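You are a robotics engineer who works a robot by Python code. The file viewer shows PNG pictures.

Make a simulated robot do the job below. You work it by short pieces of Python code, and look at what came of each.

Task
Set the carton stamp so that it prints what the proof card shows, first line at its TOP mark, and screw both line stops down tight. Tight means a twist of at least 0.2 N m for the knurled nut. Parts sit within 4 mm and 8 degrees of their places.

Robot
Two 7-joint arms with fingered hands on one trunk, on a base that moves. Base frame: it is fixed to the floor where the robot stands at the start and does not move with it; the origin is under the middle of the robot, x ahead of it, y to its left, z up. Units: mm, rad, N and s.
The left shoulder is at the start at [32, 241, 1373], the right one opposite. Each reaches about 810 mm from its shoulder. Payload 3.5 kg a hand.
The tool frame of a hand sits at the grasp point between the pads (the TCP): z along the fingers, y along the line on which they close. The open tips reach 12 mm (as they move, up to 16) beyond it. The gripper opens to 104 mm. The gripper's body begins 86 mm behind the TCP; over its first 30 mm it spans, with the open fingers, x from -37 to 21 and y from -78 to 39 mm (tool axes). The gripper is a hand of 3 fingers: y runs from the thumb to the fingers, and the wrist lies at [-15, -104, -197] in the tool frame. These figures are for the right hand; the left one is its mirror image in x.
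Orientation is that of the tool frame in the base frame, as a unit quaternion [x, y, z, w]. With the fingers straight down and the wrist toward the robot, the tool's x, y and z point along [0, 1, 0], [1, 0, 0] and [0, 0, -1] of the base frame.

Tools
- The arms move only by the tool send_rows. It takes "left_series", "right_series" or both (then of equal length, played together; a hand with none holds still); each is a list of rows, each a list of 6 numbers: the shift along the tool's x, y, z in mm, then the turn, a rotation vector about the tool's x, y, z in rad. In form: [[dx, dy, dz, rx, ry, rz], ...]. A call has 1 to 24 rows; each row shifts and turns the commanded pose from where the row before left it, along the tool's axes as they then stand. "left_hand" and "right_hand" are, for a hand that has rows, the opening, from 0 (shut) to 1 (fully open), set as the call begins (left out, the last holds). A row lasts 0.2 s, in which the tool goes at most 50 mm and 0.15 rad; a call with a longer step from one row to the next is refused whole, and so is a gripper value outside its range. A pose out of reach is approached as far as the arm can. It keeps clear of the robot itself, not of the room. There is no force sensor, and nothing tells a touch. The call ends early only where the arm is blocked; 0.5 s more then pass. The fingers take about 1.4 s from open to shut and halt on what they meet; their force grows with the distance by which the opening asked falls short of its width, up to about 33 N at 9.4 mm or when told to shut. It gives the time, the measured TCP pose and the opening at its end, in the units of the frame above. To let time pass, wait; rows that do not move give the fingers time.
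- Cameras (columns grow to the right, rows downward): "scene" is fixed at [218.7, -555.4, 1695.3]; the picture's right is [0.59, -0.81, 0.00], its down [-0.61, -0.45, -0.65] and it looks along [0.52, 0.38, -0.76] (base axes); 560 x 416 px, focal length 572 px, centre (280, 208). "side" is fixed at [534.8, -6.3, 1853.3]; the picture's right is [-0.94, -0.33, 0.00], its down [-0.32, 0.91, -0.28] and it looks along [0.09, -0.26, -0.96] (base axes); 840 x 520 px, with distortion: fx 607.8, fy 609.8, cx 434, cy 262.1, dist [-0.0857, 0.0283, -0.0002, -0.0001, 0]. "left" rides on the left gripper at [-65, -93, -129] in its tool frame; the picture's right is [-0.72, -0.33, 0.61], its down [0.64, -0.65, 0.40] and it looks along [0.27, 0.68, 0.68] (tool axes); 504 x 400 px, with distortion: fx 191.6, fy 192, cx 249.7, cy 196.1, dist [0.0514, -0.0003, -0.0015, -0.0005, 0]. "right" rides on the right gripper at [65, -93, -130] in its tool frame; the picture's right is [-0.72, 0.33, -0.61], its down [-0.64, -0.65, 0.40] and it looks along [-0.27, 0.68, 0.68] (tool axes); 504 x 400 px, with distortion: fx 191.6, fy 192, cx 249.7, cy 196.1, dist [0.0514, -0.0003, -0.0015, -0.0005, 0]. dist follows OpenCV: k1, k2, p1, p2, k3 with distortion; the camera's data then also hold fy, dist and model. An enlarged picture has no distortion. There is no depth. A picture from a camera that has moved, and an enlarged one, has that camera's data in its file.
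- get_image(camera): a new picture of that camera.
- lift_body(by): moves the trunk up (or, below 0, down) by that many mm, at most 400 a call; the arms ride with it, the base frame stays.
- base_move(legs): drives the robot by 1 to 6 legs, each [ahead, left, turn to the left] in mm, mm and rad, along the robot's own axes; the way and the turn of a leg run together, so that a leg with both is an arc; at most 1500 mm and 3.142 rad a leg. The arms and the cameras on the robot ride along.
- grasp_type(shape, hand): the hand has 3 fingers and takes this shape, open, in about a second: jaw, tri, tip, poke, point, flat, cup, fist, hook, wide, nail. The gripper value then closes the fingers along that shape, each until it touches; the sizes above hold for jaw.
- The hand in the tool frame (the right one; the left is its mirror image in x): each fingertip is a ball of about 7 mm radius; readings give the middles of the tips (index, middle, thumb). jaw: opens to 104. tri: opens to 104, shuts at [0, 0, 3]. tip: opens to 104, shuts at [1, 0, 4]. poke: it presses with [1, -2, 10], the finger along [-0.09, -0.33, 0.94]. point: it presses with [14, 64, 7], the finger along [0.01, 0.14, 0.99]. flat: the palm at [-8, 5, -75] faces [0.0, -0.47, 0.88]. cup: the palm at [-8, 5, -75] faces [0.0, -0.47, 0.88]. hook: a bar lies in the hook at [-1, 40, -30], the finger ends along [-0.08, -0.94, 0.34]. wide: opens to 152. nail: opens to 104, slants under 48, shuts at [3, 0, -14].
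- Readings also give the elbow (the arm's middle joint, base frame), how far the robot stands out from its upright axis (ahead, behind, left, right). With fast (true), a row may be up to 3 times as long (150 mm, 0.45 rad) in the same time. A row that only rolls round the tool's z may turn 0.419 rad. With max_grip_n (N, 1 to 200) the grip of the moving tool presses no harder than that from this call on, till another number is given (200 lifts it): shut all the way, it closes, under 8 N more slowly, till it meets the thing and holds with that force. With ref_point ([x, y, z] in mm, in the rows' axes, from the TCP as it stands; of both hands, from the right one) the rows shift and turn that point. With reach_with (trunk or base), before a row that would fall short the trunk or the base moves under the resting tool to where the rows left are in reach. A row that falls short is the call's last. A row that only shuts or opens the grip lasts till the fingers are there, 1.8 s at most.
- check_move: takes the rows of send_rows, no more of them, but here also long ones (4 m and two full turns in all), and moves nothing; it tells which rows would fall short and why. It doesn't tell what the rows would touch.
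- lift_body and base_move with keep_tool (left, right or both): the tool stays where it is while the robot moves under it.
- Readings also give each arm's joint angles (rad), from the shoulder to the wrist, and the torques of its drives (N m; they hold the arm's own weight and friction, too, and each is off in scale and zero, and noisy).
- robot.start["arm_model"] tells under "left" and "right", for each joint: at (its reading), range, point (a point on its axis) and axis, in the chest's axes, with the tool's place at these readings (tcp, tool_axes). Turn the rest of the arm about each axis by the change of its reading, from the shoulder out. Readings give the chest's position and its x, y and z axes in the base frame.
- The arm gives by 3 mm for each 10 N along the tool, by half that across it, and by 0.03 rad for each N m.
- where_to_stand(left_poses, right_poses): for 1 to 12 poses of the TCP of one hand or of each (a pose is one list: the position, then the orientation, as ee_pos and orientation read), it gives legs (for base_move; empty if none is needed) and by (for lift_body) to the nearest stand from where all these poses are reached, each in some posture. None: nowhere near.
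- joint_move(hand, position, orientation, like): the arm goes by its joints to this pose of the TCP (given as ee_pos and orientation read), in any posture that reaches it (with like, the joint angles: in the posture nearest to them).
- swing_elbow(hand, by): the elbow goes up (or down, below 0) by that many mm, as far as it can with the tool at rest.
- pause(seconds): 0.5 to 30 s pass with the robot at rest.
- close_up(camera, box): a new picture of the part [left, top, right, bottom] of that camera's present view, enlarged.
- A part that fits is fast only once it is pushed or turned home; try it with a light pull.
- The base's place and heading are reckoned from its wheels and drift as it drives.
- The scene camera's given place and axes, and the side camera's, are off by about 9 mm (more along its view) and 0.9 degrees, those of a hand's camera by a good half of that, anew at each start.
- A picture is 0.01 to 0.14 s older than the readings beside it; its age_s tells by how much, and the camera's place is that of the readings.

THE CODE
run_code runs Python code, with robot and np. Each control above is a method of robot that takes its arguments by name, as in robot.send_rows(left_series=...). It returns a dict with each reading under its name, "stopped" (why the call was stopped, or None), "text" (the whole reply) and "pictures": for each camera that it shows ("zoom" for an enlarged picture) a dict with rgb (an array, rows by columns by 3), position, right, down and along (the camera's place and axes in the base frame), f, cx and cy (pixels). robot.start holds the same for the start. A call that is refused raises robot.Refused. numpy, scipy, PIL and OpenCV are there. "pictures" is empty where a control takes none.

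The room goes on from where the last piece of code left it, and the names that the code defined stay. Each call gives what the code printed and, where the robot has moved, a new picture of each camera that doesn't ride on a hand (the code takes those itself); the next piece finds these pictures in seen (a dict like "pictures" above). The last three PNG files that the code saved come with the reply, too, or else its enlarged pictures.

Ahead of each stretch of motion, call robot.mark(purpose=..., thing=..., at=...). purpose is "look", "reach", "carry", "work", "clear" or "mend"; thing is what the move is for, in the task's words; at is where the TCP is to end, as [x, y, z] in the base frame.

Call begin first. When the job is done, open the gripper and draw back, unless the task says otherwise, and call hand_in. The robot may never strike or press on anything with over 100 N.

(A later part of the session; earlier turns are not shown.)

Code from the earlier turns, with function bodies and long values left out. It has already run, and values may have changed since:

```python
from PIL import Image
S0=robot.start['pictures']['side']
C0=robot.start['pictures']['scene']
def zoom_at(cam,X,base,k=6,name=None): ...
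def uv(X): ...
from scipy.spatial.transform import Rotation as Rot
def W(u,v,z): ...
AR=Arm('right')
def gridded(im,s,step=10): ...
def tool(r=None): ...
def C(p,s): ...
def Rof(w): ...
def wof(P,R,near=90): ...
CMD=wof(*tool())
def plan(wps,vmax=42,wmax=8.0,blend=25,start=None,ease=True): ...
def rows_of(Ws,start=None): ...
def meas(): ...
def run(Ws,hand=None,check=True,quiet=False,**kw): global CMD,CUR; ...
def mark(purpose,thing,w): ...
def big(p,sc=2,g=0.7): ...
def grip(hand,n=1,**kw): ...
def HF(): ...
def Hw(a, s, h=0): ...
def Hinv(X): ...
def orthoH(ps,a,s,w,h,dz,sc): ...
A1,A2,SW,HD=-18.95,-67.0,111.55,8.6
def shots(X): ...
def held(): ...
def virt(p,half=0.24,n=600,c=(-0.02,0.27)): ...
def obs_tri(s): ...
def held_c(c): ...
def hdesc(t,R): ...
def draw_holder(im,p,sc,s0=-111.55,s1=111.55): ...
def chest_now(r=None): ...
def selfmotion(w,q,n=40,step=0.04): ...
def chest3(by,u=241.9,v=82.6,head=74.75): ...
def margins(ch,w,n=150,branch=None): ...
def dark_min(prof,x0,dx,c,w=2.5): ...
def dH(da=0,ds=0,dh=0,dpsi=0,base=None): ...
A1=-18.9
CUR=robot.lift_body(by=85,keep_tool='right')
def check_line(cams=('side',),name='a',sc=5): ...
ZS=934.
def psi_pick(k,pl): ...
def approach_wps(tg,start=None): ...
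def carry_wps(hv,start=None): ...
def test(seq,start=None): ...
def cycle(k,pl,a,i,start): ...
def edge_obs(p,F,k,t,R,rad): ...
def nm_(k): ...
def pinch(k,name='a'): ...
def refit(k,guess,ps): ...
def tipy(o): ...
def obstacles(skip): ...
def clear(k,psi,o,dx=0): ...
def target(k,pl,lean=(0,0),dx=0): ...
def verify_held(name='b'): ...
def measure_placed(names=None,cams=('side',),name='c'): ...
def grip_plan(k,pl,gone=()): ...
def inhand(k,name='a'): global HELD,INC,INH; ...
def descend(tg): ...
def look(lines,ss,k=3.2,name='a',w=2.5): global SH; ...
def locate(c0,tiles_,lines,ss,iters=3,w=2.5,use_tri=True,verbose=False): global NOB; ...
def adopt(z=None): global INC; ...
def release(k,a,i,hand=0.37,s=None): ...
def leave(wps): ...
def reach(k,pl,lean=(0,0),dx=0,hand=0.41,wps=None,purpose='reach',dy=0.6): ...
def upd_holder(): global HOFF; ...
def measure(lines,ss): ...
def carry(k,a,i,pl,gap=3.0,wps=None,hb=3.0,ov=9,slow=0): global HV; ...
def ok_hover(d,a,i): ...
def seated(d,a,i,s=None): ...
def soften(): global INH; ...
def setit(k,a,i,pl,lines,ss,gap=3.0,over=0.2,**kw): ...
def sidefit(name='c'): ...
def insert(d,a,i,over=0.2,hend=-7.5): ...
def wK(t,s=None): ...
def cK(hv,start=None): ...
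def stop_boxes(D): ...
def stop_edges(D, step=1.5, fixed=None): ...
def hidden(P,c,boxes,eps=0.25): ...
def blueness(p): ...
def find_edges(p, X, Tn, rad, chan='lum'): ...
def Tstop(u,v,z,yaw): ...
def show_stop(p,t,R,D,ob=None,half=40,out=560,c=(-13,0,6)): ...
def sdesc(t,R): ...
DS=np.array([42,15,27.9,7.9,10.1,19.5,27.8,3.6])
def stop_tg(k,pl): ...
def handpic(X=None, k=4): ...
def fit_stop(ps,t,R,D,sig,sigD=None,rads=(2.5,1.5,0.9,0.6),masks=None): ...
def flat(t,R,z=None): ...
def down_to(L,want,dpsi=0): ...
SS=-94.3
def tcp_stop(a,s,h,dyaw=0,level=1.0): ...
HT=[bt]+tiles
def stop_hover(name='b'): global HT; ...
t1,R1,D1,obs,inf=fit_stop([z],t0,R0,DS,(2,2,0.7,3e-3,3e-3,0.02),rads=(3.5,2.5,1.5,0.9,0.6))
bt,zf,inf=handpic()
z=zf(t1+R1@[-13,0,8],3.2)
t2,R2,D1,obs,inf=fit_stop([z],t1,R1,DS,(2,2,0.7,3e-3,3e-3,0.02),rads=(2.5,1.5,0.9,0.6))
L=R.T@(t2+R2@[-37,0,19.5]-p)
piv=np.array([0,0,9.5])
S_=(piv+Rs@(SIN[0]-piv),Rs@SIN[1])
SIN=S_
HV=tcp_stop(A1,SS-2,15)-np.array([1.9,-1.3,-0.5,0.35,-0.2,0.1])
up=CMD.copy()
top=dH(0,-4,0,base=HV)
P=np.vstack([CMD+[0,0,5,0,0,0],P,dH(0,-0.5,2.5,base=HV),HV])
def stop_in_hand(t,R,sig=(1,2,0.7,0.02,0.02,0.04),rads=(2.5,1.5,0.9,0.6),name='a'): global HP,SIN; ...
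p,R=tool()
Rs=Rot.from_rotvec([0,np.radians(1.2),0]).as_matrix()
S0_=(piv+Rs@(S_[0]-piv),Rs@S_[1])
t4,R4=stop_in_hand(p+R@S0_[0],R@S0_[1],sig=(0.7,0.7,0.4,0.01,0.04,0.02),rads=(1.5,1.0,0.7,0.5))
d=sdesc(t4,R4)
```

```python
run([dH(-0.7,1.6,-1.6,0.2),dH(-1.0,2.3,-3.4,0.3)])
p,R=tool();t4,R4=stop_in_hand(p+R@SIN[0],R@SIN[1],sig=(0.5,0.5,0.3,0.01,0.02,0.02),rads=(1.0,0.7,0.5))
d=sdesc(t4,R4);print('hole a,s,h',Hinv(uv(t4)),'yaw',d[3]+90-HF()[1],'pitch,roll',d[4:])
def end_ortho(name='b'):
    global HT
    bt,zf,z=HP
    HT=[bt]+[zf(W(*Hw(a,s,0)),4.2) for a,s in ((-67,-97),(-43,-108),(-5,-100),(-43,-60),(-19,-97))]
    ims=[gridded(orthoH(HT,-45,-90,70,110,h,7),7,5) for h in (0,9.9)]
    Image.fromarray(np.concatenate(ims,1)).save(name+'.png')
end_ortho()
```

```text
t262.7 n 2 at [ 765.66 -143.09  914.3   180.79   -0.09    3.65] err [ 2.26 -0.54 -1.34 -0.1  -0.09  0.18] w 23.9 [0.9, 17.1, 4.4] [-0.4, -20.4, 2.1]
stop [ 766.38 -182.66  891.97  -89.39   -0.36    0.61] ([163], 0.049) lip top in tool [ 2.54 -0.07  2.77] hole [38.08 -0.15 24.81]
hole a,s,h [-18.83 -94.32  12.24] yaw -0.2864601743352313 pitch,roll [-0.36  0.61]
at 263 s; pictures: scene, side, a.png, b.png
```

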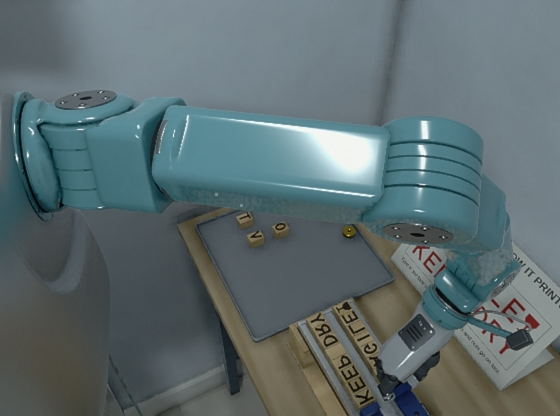

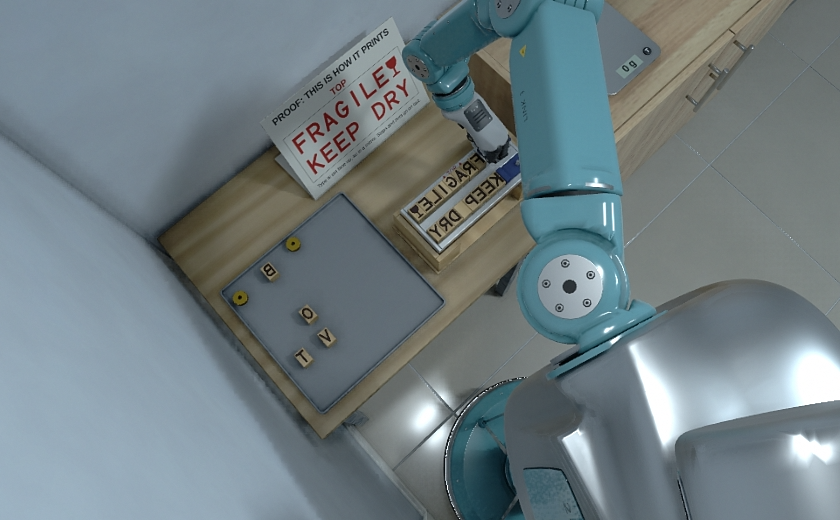

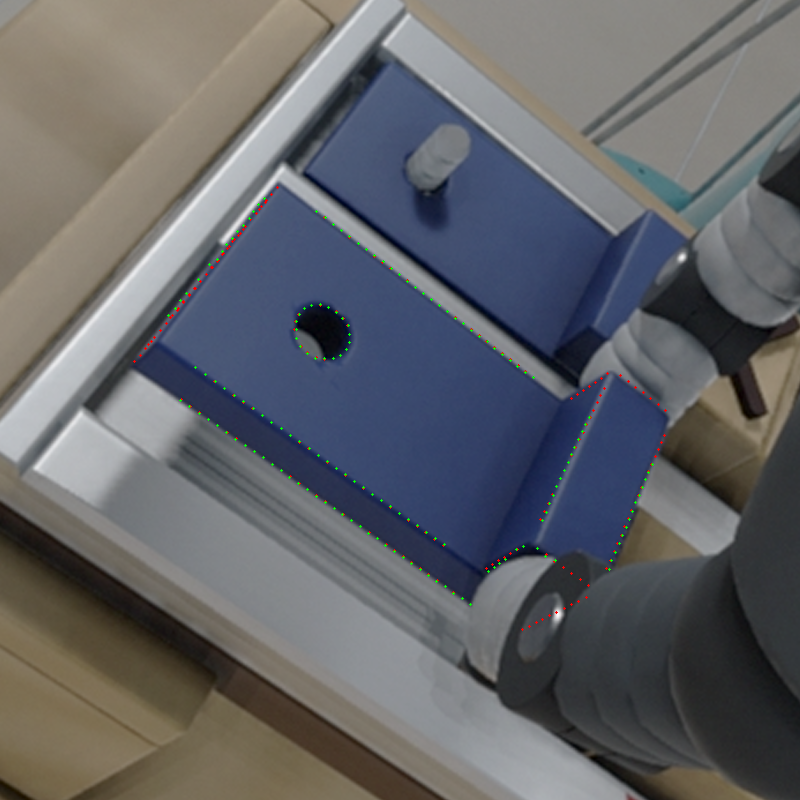

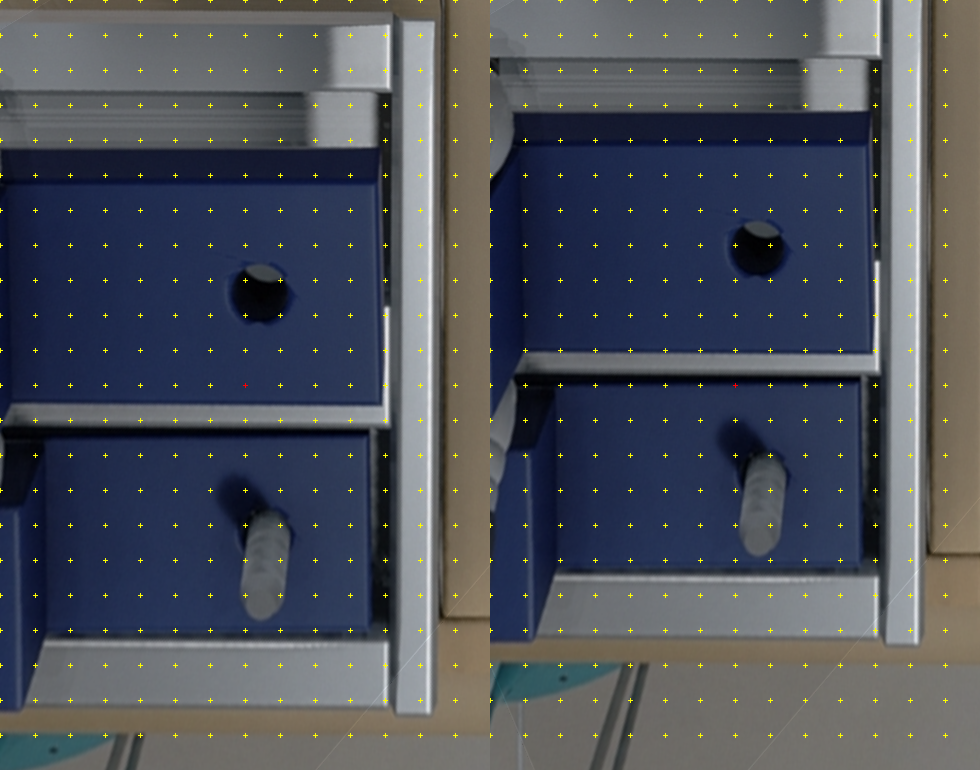

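```python
run([dH(0.2,0.5,-z_,0.2) for z_ in (1.5,4,7.5,11,14,17,18.9)])
p,R=tool();t4,R4=stop_in_hand(p+R@SIN[0],R@SIN[1],sig=(0.5,0.5,0.3,0.01,0.02,0.02),rads=(1.0,0.7,0.5))
d=sdesc(t4,R4);print('hole a,s,h',Hinv(uv(t4)),'yaw',d[3]+90-HF()[1],'pitch,roll',d[4:])
end_ortho()
```

```text
t264.7 n 7 at [ 765.73 -141.92  895.9   180.85   -0.04    3.76] err [ 2.13  0.12 -0.84 -0.24 -0.03  0.28] w 23.6 [0.9, 17.1, 4.4] [1.8, -20.2, 3.7]
stop [ 766.38 -181.15  873.75  -89.66   -0.48    0.54] ([31], 0.075) lip top in tool [ 2.24 -0.21  2.49] hole [37.7  -0.08 24.67]
hole a,s,h [-18.81 -92.81  -5.98] yaw -0.5647910474877154 pitch,roll [-0.48  0.54]
at 265 s; pictures: scene, side, a.png, b.png
```

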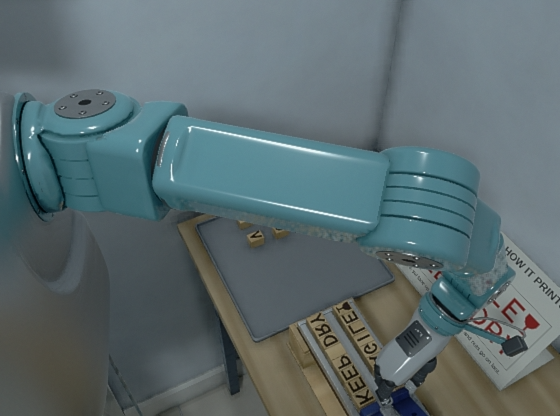

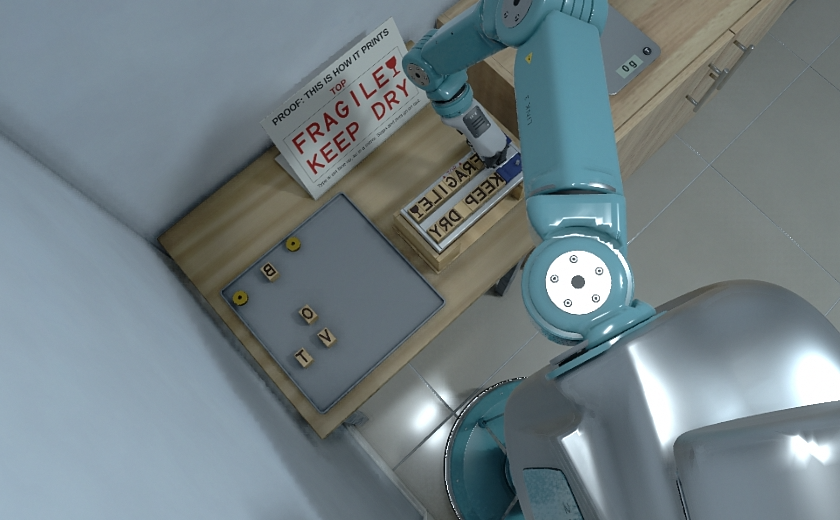

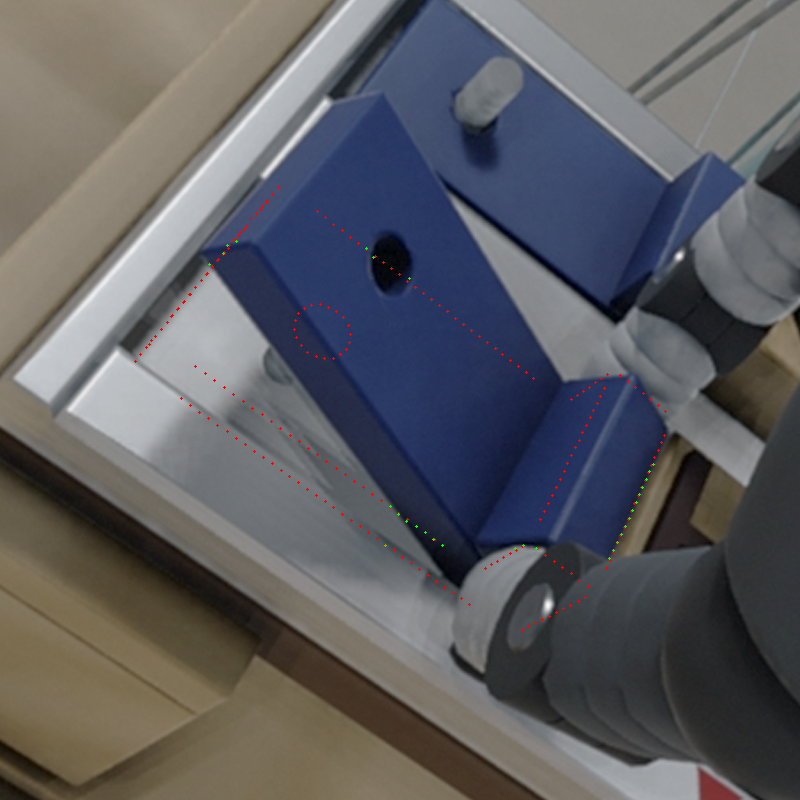

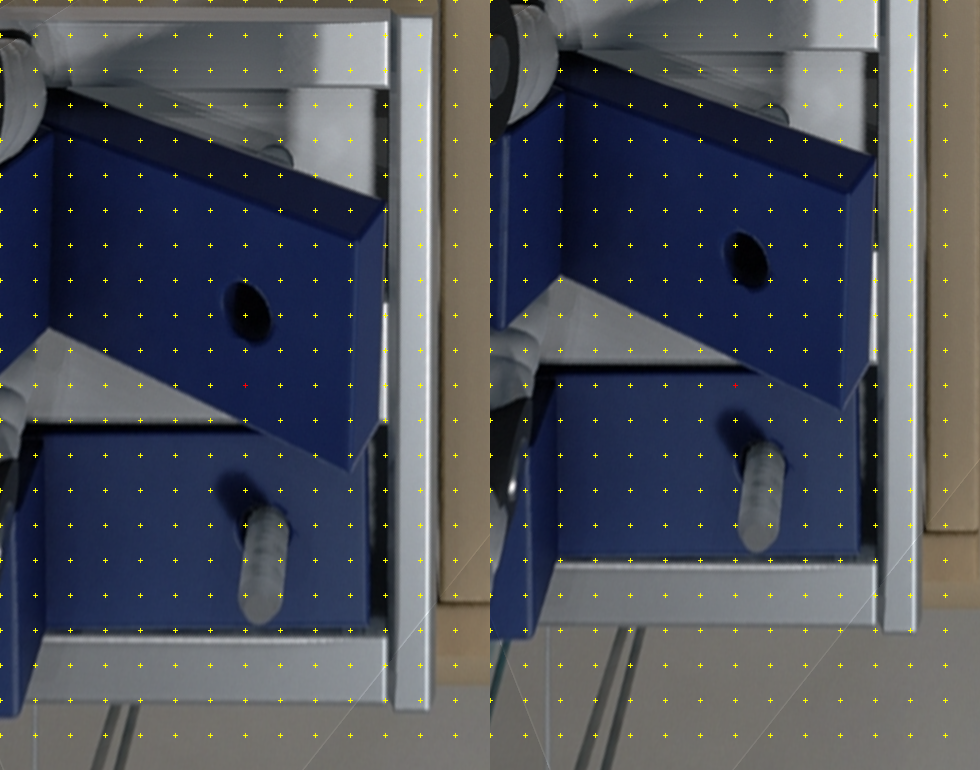

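```python
p,R=tool();best=None
bt,zf,z=HP
for ang in (17,19,21,23,25,27):
    Rs=Rot.from_rotvec([0,np.radians(ang),0]).as_matrix();S1=(piv+Rs@(SIN[0]-piv),Rs@SIN[1])
    t2,R2,D1,obs,inf=fit_stop([z],p+R@S1[0],R@S1[1],DS,(1.5,1.5,1.5,0.03,0.1,0.04),rads=(2.5,1.5,0.9,0.6),masks=[lambda P,I:~((P[:,0]<-27)&(P[:,1]<-6))])
    print(ang,Hinv(uv(t2)),sdesc(t2,R2)[3:],inf)
    if best is None or inf[0][0]>best[0]:best=(inf[0][0],t2,R2,obs)
_,t5,R5,obs=best
Image.fromarray(show_stop(z,t5,R5,DS,obs[0],out=800,half=50)).save('a.png')
for nm,x in (('lip bottom front',[-42,0,0]),('lip top front',[-42,0,19.5]),('lip top back',[-32,0,19.5]),('hole',[0,0,0]),('end',[15,0,0])):print(nm,Hinv(uv(t5+R5@x)),R.T@(t5+R5@x-p))
print(CUR['right_fingertips'],CUR['right_joint torques'] if 'right_joint torques' in CUR else [k for k in CUR])
zs=C(zoom_at('side',W(*Hw(-30,-60,10)),C(S0,'side'),6),'side');Image.fromarray(big(zs,1.2)).save('b.png')
zc=C(zoom_at('scene',W(*Hw(-30,-60,10)),C(C0,'scene'),5),'scene');Image.fromarray(big(zc,1.6)).save('c.png')
```

```text
17 [-18.46 -95.86   6.02] [-90.61   9.64   0.73] ([85], 0.108)
19 [-19.22 -96.16   7.05] [-88.32  17.15  -1.46] ([81], 0.088)
21 [-20.28 -95.85  11.8 ] [-91.61  24.98   1.89] ([186], 0.048)
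23 [-20.11 -95.9   12.06] [-91.5   25.14   1.92] ([186], 0.042)
25 [-19.91 -95.96  12.38] [-91.36  25.33   1.9 ] ([186], 0.036)
27 [-19.77 -95.99  12.59] [-91.25  25.49   1.9 ] ([186], 0.036)
lip bottom front [-18.63 -58.08  -6.51] [ 3.02 -0.22 22.93]
lip top front [-18.97 -49.56  11.03] [-4.33  0.13  4.87]
lip top back [-19.36 -58.56  15.39] [4.92 0.52 1.11]
hole [-20.28 -95.85  11.8 ] [41.9   1.41  7.13]
end [ -20.88 -109.33   18.34] [55.79  1.99  1.49]
[[0.9, 17.1, 4.4], [-9.1, -3.0, -59.5], [1.8, -20.2, 3.7]] [-4.65, 1.75, 2.62, -1.15, 0.09, -0.43, 0.05]
at 265 s; pictures: a.png, b.png, c.png
```

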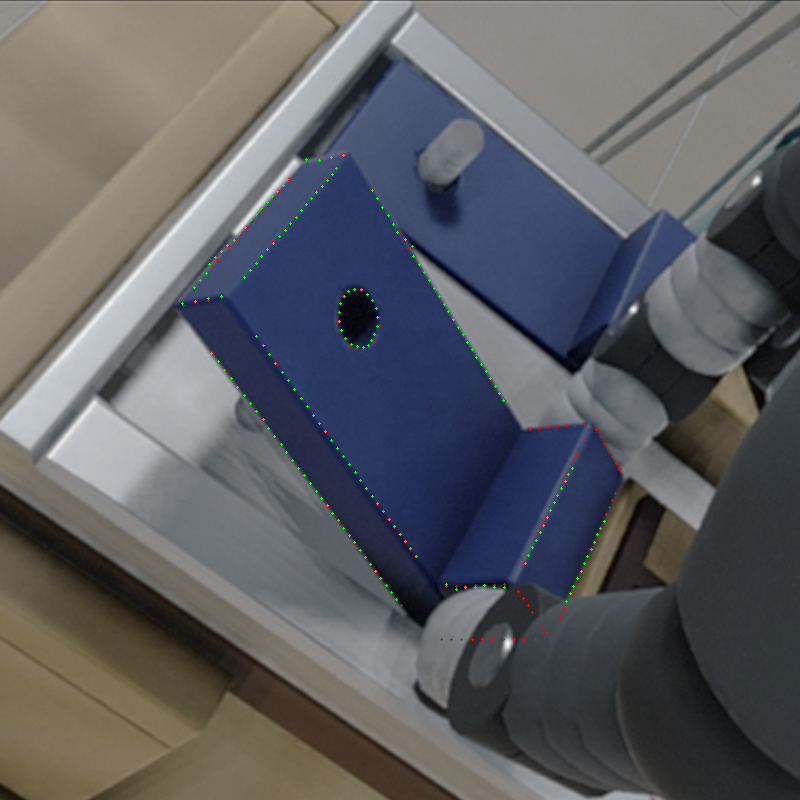

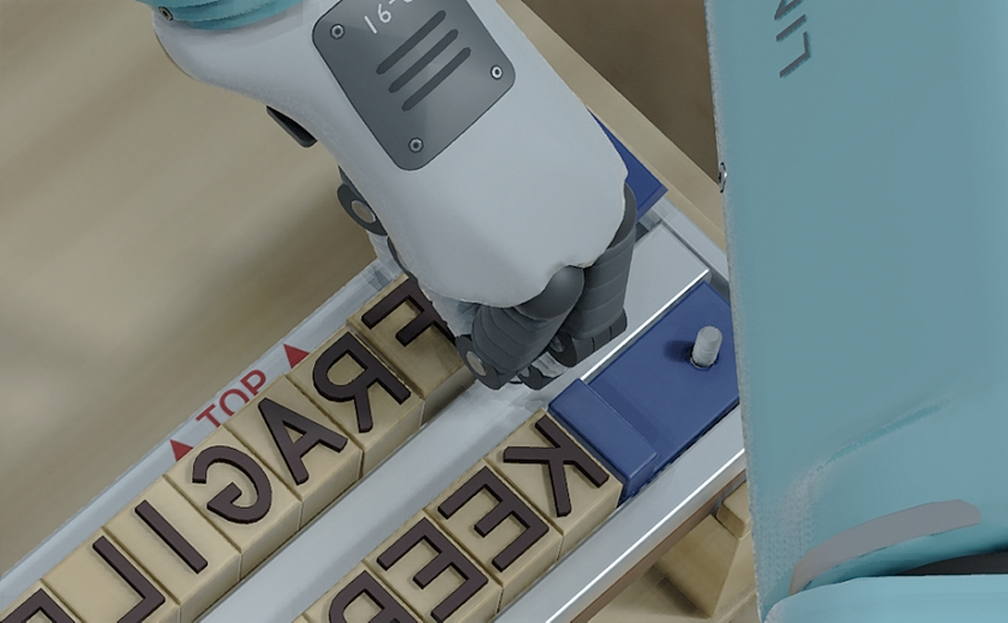

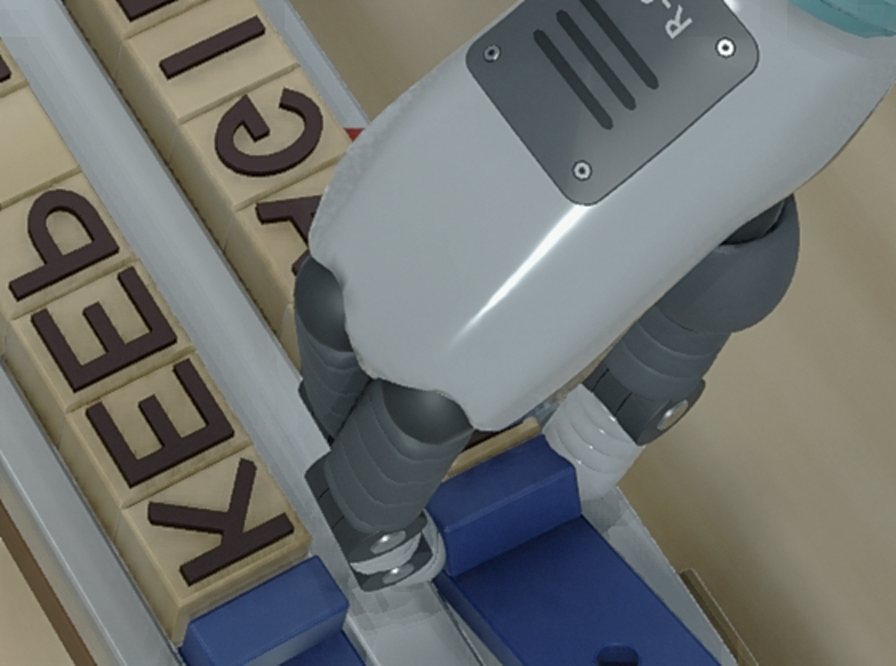

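```python
p,R=tool();SIN=(R.T@(t5-p),R.T@R5)
def pose_stop(a,s,h,pitch=0,dyaw=0,roll=0):
    X=Hw(a,s,h);t,Rs=Tstop(X[0],X[1],X[2],HF()[1]-90+dyaw);Rs=Rs@Rot.from_euler('yx',[-np.radians(pitch),np.radians(roll)]).as_matrix();Rt=Rs@SIN[1].T
    return wof(t-Rt@SIN[0],Rt,180)
print(pose_stop(-20.28,-95.85,11.8,24.98,-2.5,2.1),meas())
e=CMD-meas();e[2]=0.9
Pm=[pose_stop(-20.2,-96.6,15,25,-2.5,2.1),pose_stop(-19.8,-96.8,17.5,21,-2,1.8),pose_stop(-19.4,-96.4,17.5,15,-1.5,1.2),pose_stop(-19,-95.8,17,9,-1,.7),pose_stop(-18.7,-95.2,16.5,3.5,-0.3,.3),pose_stop(-18.5,-94.8,16,0.7,0,0)]
Pm=np.array(Pm)+e;print(Pm.round(1));print(test(list(Pm)+[Pm[-1]-[0,0,22,0,0,0]]))
```

```text
[ 766.36 -142.01  896.55  179.97   -0.21    2.88] [ 765.73 -141.92  895.9   180.85   -0.04    3.76]
[[ 764.3 -142.9  900.6  180.2   -0.2    2.6]
 [ 764.3 -143.5  906.1  180.8    0.    -1.4]
 [ 764.3 -144.2  910.4  181.5    0.6   -7.4]
 [ 764.4 -145.1  914.1  182.1    1.1  -13.4]
 [ 764.3 -146.2  917.3  182.9    1.8  -18.9]
 [ 764.4 -146.8  918.6  183.2    2.2  -21.6]]
(array([ 764., -145.,  914.,  182.,    1.,  -13.]), 'joint 7 at its end (1 is at the shoulder)', ' short by 3.0 mm and 0.07 rad')
at 265 s; pictures: scene, side
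```

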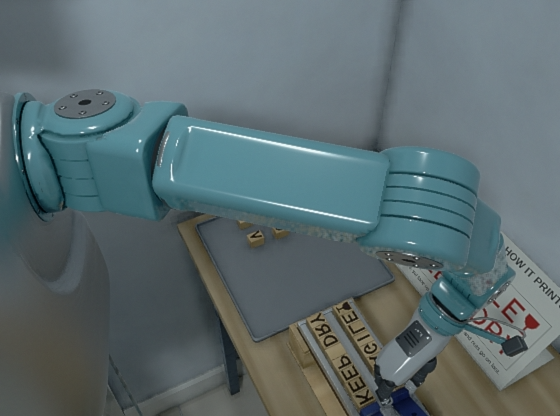

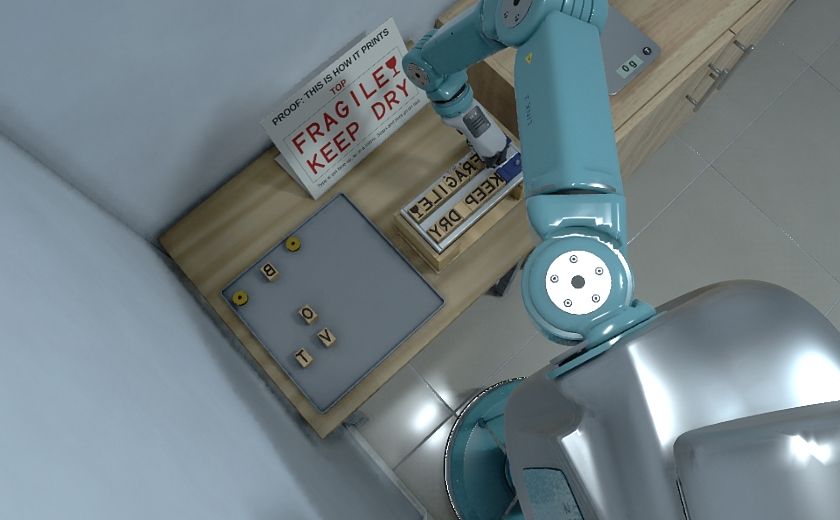

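```python
print(CUR['right_joint angles'],uv(CUR['right_elbow']))
print([m for m in dir(AR) if not m.startswith('__')])
print(robot.check_move(right_series=rows_of(list(Pm)))['text'])
```

```text
[1.426, 2.073, -2.468, 1.405, 2.182, -1.201, -2.908] [ 710.33 -140.96 1320.5 ]
['A', 'P', 'R', 'fk', 'ik', 'q0', 'rng', 't']
right hand would fall short: row 4, 5 (row 4: joint 7 at its end (1 is at the shoulder); short by 3.0 mm and 0.07 rad; another posture of the arm reaches the last pose; with reach_with the robot looks for a place from which the rows are in reach)
right fingertips at the last pose, as now bent (base frame): [[594.0, -479.0, 914.0], [608.0, -501.0, 976.0], [628.0, -496.0, 914.0]]
at 265 s; pictures: scene, side
```

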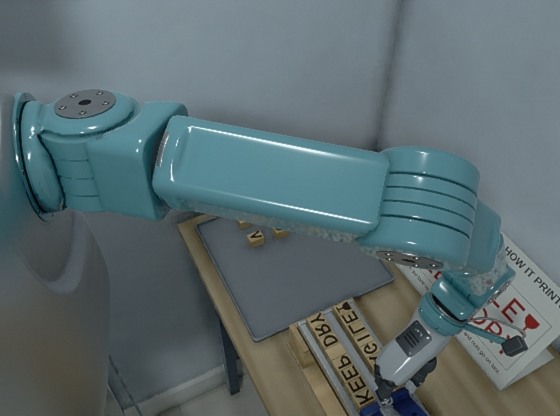

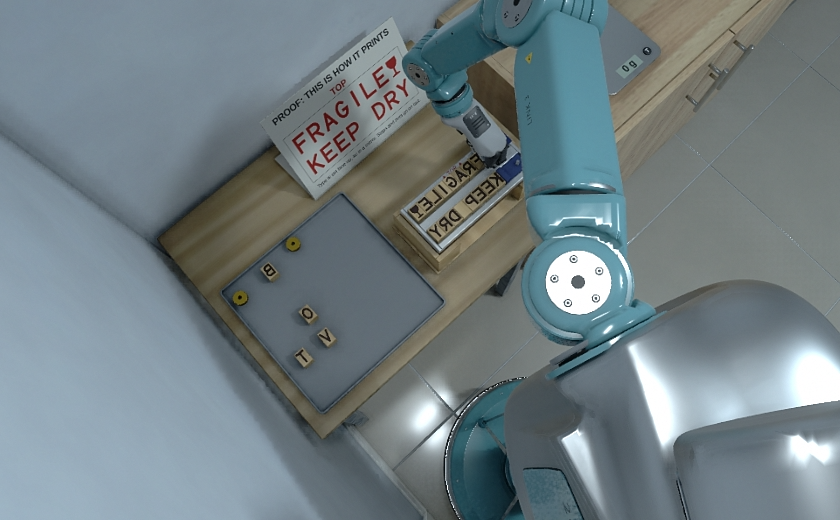

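```python
np.set_printoptions(linewidth=160)
q=np.array(CUR['right_joint angles'])
for w in (CMD,Pm[2],Pm[-1]):
    print(w.round(1))
    pc,Rc=chest_now();P_=Rc.T@(W(*w[:3])-pc);Rr=Rc.T@Rof(w);qq,ok=AR.ik(P_,Rr,q,100,-1.0)
    out=[]
    for sg in (-1,1):
        q2=qq.copy();prev=None;L=[]
        for i in range(30):
            pp_,RR,ps,ax=AR.fk(q2);J=np.r_[np.cross(ax,pp_-ps).T/300,ax.T];nv=np.linalg.svd(J)[2][-1]
            nv=nv*(np.sign(nv@prev) if prev is not None else sg*np.sign(nv[0]));prev=nv
            q2,ok=AR.ik(P_,Rr,q2+nv*0.15,20,-1.5);L.append((q2.copy(),uv(pc+Rc@AR.fk(q2)[2][3]),ok))
        out=L[::-1]+out if sg<0 else out+L
    for q2,el,ok in out[::3]:
        inl=np.all((q2>AR.rng[:,0])&(q2<AR.rng[:,1]));print(q2.round(2),el.round(),'ok' if inl and ok else '-')
```

```text
[ 763.6 -142.   896.7  181.1   -0.     3.5]
[-1.76  2.01 -0.67  1.41  4.   -1.14 -4.03] [ 778.   85. 1268.] -
[-1.48  1.89 -0.73  1.41  3.74 -1.03 -3.89] [ 783.   56. 1299.] -
[-1.16  1.81 -0.89  1.41  3.53 -0.97 -3.75] [ 782.   30. 1317.] -
[-0.82  1.76 -1.11  1.41  3.37 -0.94 -3.65] [ 779.   11. 1327.] -
[-0.49  1.74 -1.37  1.41  3.24 -0.93 -3.56] [ 776.   -4. 1334.] -
[-0.15  1.73 -1.63  1.41  3.13 -0.93 -3.49] [ 773.  -18. 1338.] -
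[ 0.19  1.75 -1.89  1.41  3.01 -0.93 -3.41] [ 768.  -32. 1341.] -
[ 0.53  1.78 -2.13  1.41  2.87 -0.95 -3.32] [ 762.  -50. 1344.] -
[ 0.86  1.84 -2.33  1.41  2.69 -0.98 -3.2 ] [ 751.  -73. 1344.] -
[ 1.16  1.94 -2.45  1.41  2.45 -1.06 -3.05] [ 734. -105. 1338.] -
[ 1.51  2.13 -2.45  1.41  2.09 -1.26 -2.87] [ 699. -151. 1312.] ok
[ 1.74  2.28 -2.38  1.41  1.83 -1.47 -2.79] [ 667. -176. 1277.] ok
[ 1.96  2.43 -2.27  1.41  1.57 -1.69 -2.76] [ 635. -186. 1230.] ok
[ 2.17  2.55 -2.13  1.41  1.31 -1.92 -2.79] [ 610. -178. 1181.] ok
[ 2.38  2.65 -1.98  1.41  1.03 -2.12 -2.88] [ 594. -155. 1136.] -
[ 2.57  2.71 -1.84  1.41  0.72 -2.27 -3.04] [ 588. -123. 1100.] -
[ 2.74  2.74 -1.71  1.41  0.39 -2.36 -3.24] [ 589.  -88. 1076.] -
[ 2.9   2.75 -1.59  1.41  0.06 -2.4  -3.46] [ 596.  -53. 1061.] -
[ 3.05  2.74 -1.47  1.41 -0.28 -2.38 -3.68] [ 608.  -18. 1053.] -
[ 3.22  2.72 -1.34  1.41 -0.61 -2.31 -3.89] [ 624.   19. 1053.] -
[ 764.3 -144.2  910.4  181.5    0.6   -7.4]
[-1.7   1.88 -0.7   1.34  3.96 -1.26 -4.18] [ 781.   48. 1282.] -
[-1.37  1.79 -0.85  1.34  3.77 -1.17 -4.07] [ 781.   25. 1305.] -
[-1.02  1.74 -1.08  1.34  3.63 -1.13 -3.99] [ 779.    8. 1318.] -
[-0.68  1.72 -1.34  1.34  3.53 -1.1  -3.93] [ 776.   -5. 1326.] -
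[-0.33  1.72 -1.62  1.34  3.44 -1.08 -3.87] [ 774.  -16. 1332.] -
[ 0.01  1.73 -1.88  1.34  3.34 -1.07 -3.81] [ 770.  -28. 1337.] -
[ 0.35  1.75 -2.14  1.34  3.22 -1.06 -3.73] [ 764.  -43. 1342.] -
[ 0.69  1.81 -2.35  1.34  3.05 -1.06 -3.62] [ 755.  -64. 1347.] -
[ 0.99  1.91 -2.47  1.34  2.81 -1.09 -3.47] [ 740.  -94. 1348.] -
[ 1.25  2.04 -2.48  1.34  2.53 -1.17 -3.29] [ 716. -129. 1340.] -
[ 1.55  2.23 -2.4   1.34  2.15 -1.36 -3.1 ] [ 677. -171. 1309.] -
[ 1.77  2.37 -2.29  1.34  1.88 -1.56 -3.  ] [ 646. -190. 1270.] -
[ 1.98  2.5  -2.15  1.34  1.61 -1.78 -2.96] [ 619. -193. 1223.] ok
[ 2.2   2.6  -2.    1.34  1.34 -2.   -2.99] [ 600. -180. 1174.] -
[ 2.41  2.66 -1.84  1.34  1.05 -2.19 -3.07] [ 592. -153. 1132.] -
[ 2.59  2.7  -1.69  1.34  0.74 -2.33 -3.22] [ 592. -121. 1101.] -
[ 2.76  2.71 -1.56  1.34  0.4  -2.42 -3.42] [ 599.  -88. 1081.] -
[ 2.91  2.7  -1.45  1.34  0.06 -2.46 -3.64] [ 610.  -56. 1069.] -
[ 3.05  2.67 -1.33  1.34 -0.28 -2.44 -3.86] [ 625.  -25. 1064.] -
[ 3.21  2.63 -1.21  1.34 -0.62 -2.37 -4.07] [ 644.    7. 1067.] -
[ 764.4 -146.8  918.6  183.2    2.2  -21.6]
[-1.23  1.61 -0.93  1.15  3.7  -1.38 -4.22] [ 771.  -25. 1298.] -
[-0.9   1.61 -1.24  1.15  3.68 -1.37 -4.21] [ 770.  -28. 1300.] -
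[-0.57  1.6  -1.55  1.15  3.66 -1.36 -4.2 ] [ 769.  -30. 1302.] -
[-0.24  1.61 -1.86  1.15  3.64 -1.36 -4.19] [ 769.  -33. 1303.] -
[ 0.08  1.61 -2.16  1.15  3.61 -1.35 -4.17] [ 768.  -36. 1305.] -
[ 0.42  1.63 -2.46  1.15  3.57 -1.34 -4.15] [ 766.  -40. 1308.] -
[ 0.76  1.67 -2.72  1.15  3.48 -1.32 -4.1 ] [ 763.  -51. 1314.] -
[ 1.06  1.79 -2.81  1.15  3.25 -1.29 -3.96] [ 750.  -79. 1325.] -
[ 1.26  1.94 -2.73  1.15  2.94 -1.3  -3.78] [ 728. -114. 1328.] -
[ 1.44  2.1  -2.62  1.15  2.63 -1.36 -3.6 ] [ 702. -147. 1319.] -
[ 1.68  2.29 -2.42  1.15  2.22 -1.53 -3.41] [ 663. -181. 1287.] -
[ 1.86  2.42 -2.25  1.15  1.94 -1.71 -3.31] [ 636. -192. 1250.] -
[ 2.06  2.52 -2.07  1.15  1.66 -1.9  -3.26] [ 615. -189. 1207.] -
[ 2.26  2.6  -1.89  1.15  1.36 -2.1  -3.28] [ 603. -173. 1166.] -
[ 2.45  2.63 -1.71  1.15  1.05 -2.27 -3.35] [ 602. -147. 1131.] -
[ 2.62  2.64 -1.55  1.15  0.72 -2.39 -3.49] [ 608. -118. 1107.] -
[ 2.77  2.63 -1.41  1.15  0.37 -2.46 -3.68] [ 618.  -90. 1092.] -
[ 2.9   2.6  -1.28  1.15  0.02 -2.49 -3.88] [ 632.  -64. 1085.] -
[ 3.04  2.56 -1.16  1.15 -0.33 -2.47 -4.09] [ 648.  -38. 1084.] -
[ 3.18  2.5  -1.03  1.15 -0.68 -2.4  -4.28] [ 668.  -12. 1090.] -
at 265 s; pictures: none, as the robot has not moved
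```

```python
def about_pinch(w0,lean_v,dh=0,ds=0,da=0):
    c=W(*w0[:3])+Rof(w0)@[0,0,9.5];w=w0.copy();w[5]=lean_v;w[:3]=uv(c-Rof(w)@[0,0,9.5]);return dH(da,ds,dh,base=w)
Pm=np.array([about_pinch(CMD,l,dh=d_) for l,d_ in ((5,1.0),(10,1.6),(16,1.8),(22,1.8),(26,1.8))]);print(Pm.round(1));print(test(list(Pm)))
mark('mend','line stop',Pm[-1])
grip(0.31);OPEN=0.31
bt,zf,inf=handpic();z=zf(t5+R5@[-13,0,8],3.2)
t6,R6,D1,obs,inf=fit_stop([z],t5-[0,0,0.3],R5@Rot.from_rotvec([0,-0.04,0]).as_matrix(),DS,(1.5,1.5,1.5,0.04,0.1,0.05),rads=(3,2.5,1.5,0.9,0.6),masks=[lambda P,I:~((P[:,0]<-27)&(P[:,1]<-6))])
print(sdesc(t6,R6)[3:],inf);p,R=tool()
for nm,x in (('lip bottom front',[-42,0,0]),('lip top front',[-42,0,19.5]),('grip',[-37,0,15.5]),('hole',[0,0,0])):print(nm,Hinv(uv(t6+R6@x)),R.T@(t6+R6@x-p))
Image.fromarray(show_stop(z,t6,R6,DS,obs[0],out=800,half=50)).save('a.png')
```

```text
[[ 763.6 -141.8  897.7  181.1   -0.     5. ]
 [ 763.6 -141.   898.2  181.1   -0.    10. ]
 [ 763.6 -140.   898.2  181.1   -0.    16. ]
 [ 763.6 -139.1  897.9  181.1   -0.    22. ]
 [ 763.6 -138.5  897.6  181.1   -0.    26. ]]
ok
t265.8 n 1 at [ 765.95 -141.92  895.6   180.95    0.      3.6 ] err [ 2.35  0.13 -1.14 -0.15  0.    0.12] w 30.8 [1.6, 22.1, 4.3] [1.4, -24.0, 3.1]
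[-91.31  29.24   1.12] ([192], 0.039)
lip bottom front [-18.69 -59.13  -9.67] [ 3.95  0.05 25.83]
lip top front [-18.74 -49.18   7.1 ] [-4.94  0.12  8.48]
grip [-18.9  -55.52   6.21] [1.34 0.27 9.76]
hole [-20.08 -95.23  11.77] [41.32  1.49  6.71]
at 266 s; pictures: scene, side, a.png
```

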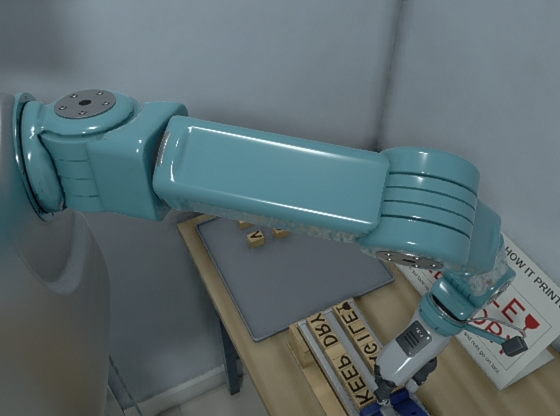

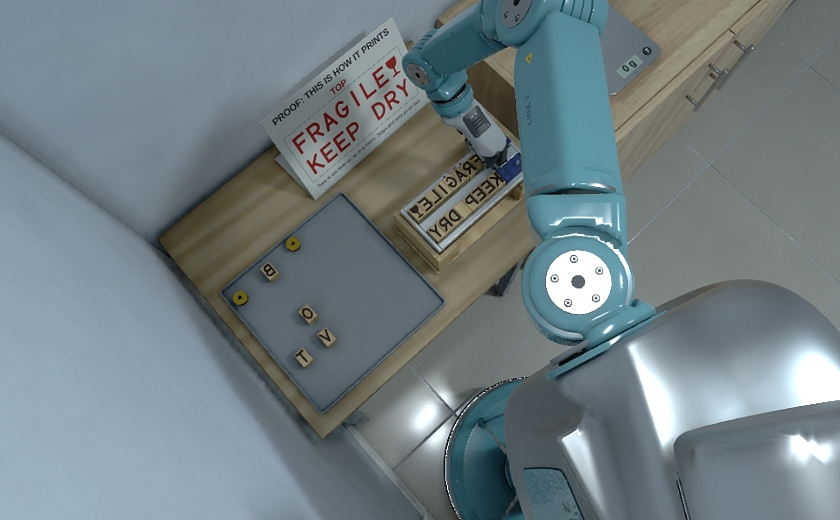

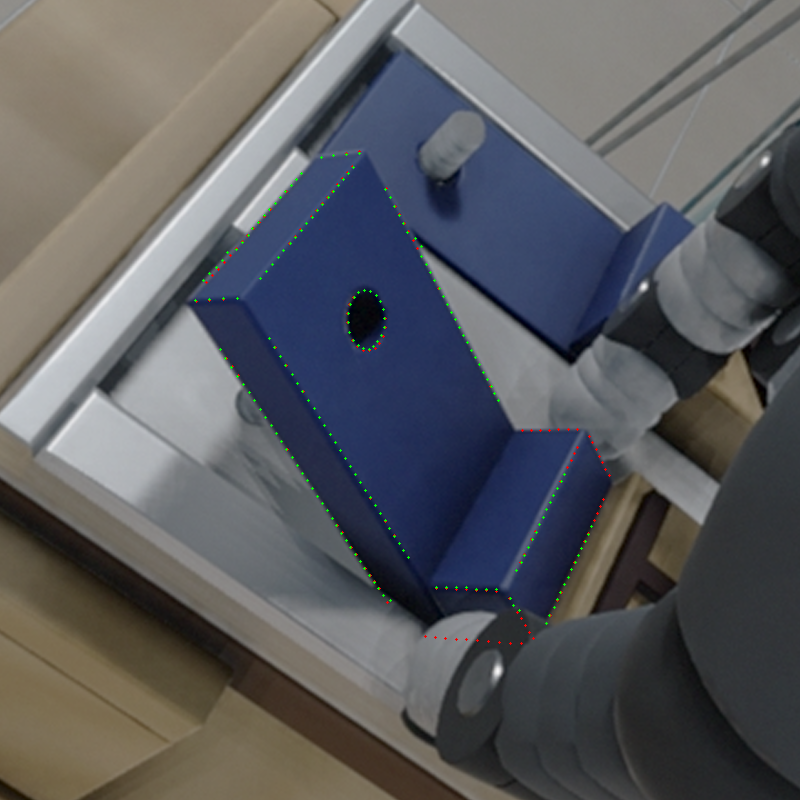

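```python
w0=CMD.copy()
Pm=np.array([about_pinch(w0,l,dh=d_,da=a_) for l,d_,a_ in ((6,1.5,0.5),(12,2.2,1.2),(19,2.2,1.4),(25,2.0,1.2),(29,1.0,0.8))]);print(test(list(Pm)))
run(Pm);print(CUR['right_joint angles'],uv(CUR['right_elbow']).round())
bt,zf,inf=handpic();z=zf(t6+R6@[-13,0,8],3.2)
t7,R7,D1,obs,inf=fit_stop([z],t6,R6,DS,(1.5,1.5,1.5,0.02,0.03,0.03),rads=(3,2.5,1.5,0.9,0.6),masks=[lambda P,I:~((P[:,0]<-27)&(P[:,1]<-6))])
print(sdesc(t7,R7)[3:],inf);p,R=tool()
for nm,x in (('lip bottom front',[-42,0,0]),('lip top front',[-42,0,19.5]),('grip',[-37,0,15.5]),('hole',[0,0,0])):print(nm,Hinv(uv(t7+R7@x)),R.T@(t7+R7@x-p))
Image.fromarray(show_stop(z,t7,R7,DS,obs[0],out=800,half=50)).save('a.png')
zc=C(zoom_at('scene',W(*Hw(-30,-60,10)),C(C0,'scene'),5),'scene');Image.fromarray(big(zc,1.6)).save('c.png')
```

```text
ok
t267.3 n 5 at [ 767.18 -138.23  896.6   181.17   -0.24   29.2 ] err [ 2.78 -0.22  0.03  0.08 -0.24  0.2 ] w 31.7 [0.5, 22.9, 3.4] [0.1, -24.0, 3.4]
[1.213, 1.766, -2.428, 1.443, 2.11, -1.178, -2.421] [ 755.  -62. 1313.]
[-90.9   29.66   1.24] ([115], 0.036)
lip bottom front [-18.   -58.81 -10.26] [-5.46  0.53 28.03]
lip top front [-18.17 -48.71   6.41] [-6.14  0.77  8.55]
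grip [-18.27 -55.06   5.58] [-1.01  0.89 12.37]
hole [-19.13 -94.73  11.48] [36.49  1.91 26.59]
at 267 s; pictures: scene, side, a.png, c.png
```

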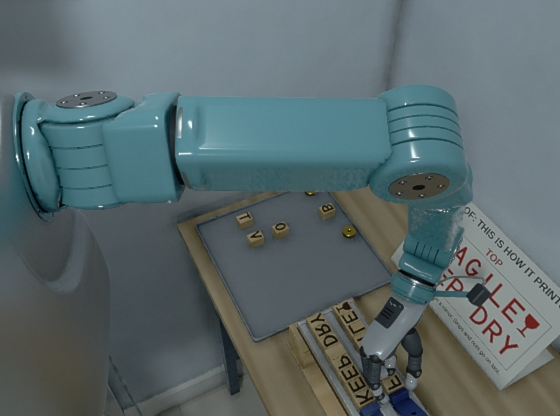

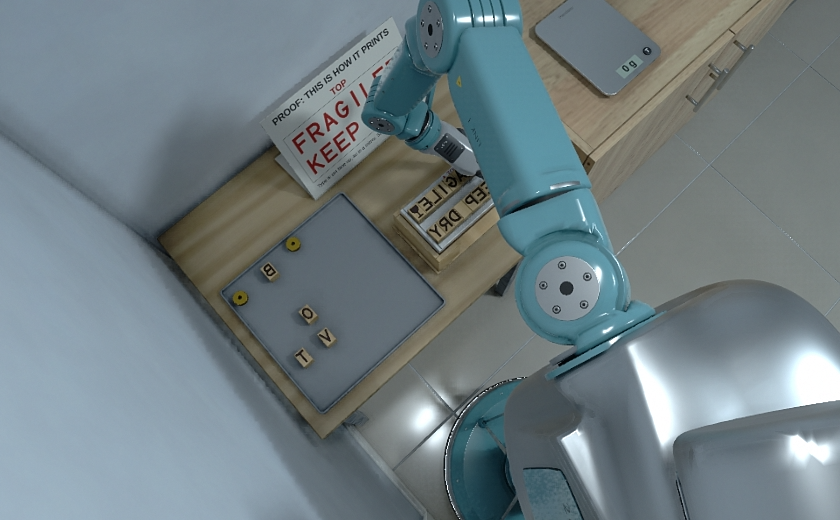

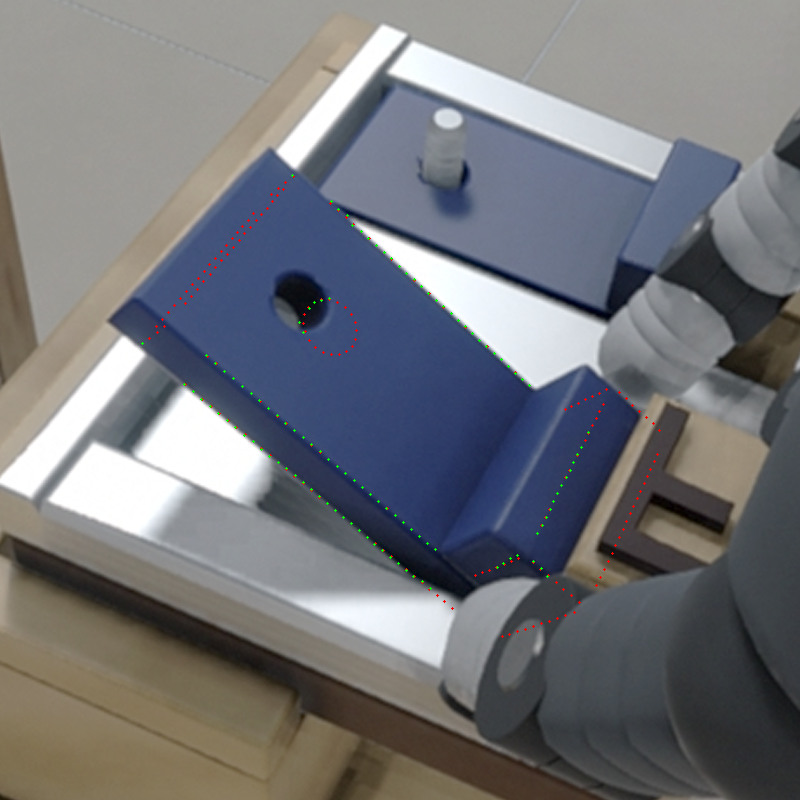

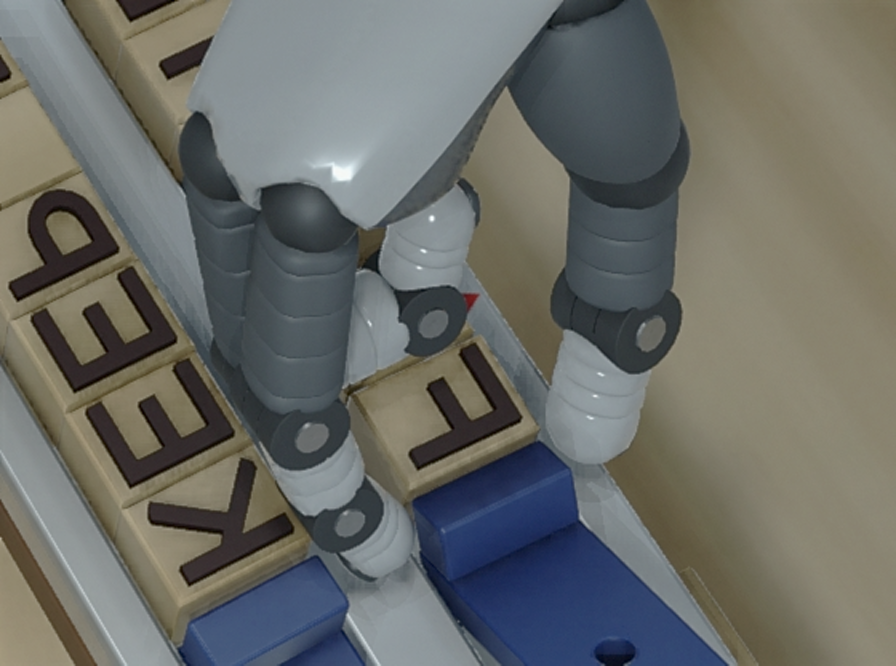

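```python
best=None
for dx in (3,5,7):
  for dz in (0,2):
    t7,R7,D1,obs,inf=fit_stop([z],t6+R6@[dx,0,dz],R6,DS,(2,1.5,2,0.03,0.06,0.03),rads=(2.5,1.5,0.9,0.6),masks=[lambda P,I:~((P[:,0]<-27)&(P[:,1]<-6))&~((P[:,0]<-41)&(P[:,2]<19))])
    print(dx,dz,Hinv(uv(t7)),sdesc(t7,R7)[3:],inf)
    if best is None or inf[0][0]>best[0]:best=(inf[0][0],t7,R7,obs)
_,t7,R7,obs=best;p,R=tool()
for nm,x in (('lip bottom front',[-42,0,0]),('lip top front',[-42,0,19.5]),('grip',[-37,0,15.5]),('hole',[0,0,0])):print(nm,Hinv(uv(t7+R7@x)),R.T@(t7+R7@x-p))
Image.fromarray(show_stop(z,t7,R7,DS,obs[0],out=800,half=50)).save('a.png')
HP=(bt,zf,z);end_ortho()
```

```text
3 0 [-19.45 -98.79  13.58] [-91.85  28.37   1.62] ([196], 0.055)
3 2 [-19.33 -98.72  13.75] [-91.75  28.49   1.65] ([196], 0.056)
5 0 [-19.46 -98.79  13.58] [-91.88  28.34   1.61] ([196], 0.054)
5 2 [-19.37 -98.75  13.71] [-91.81  28.43   1.63] ([196], 0.052)
7 0 [-19.62 -98.93  13.33] [-92.06  27.98   1.63] ([194], 0.05)
7 2 [-19.51 -98.85  13.52] [-92.1   28.05   1.67] ([195], 0.048)
lip bottom front [-17.7  -62.34  -7.22] [-0.89  0.27 27.09]
lip top front [-17.87 -52.67   9.72] [-1.07  0.51  7.6 ]
grip [-18.05 -58.99   8.72] [ 3.96  0.69 11.55]
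hole [-19.45 -98.79  13.58] [41.06  2.26 26.73]
at 267 s; pictures: a.png, b.png
```

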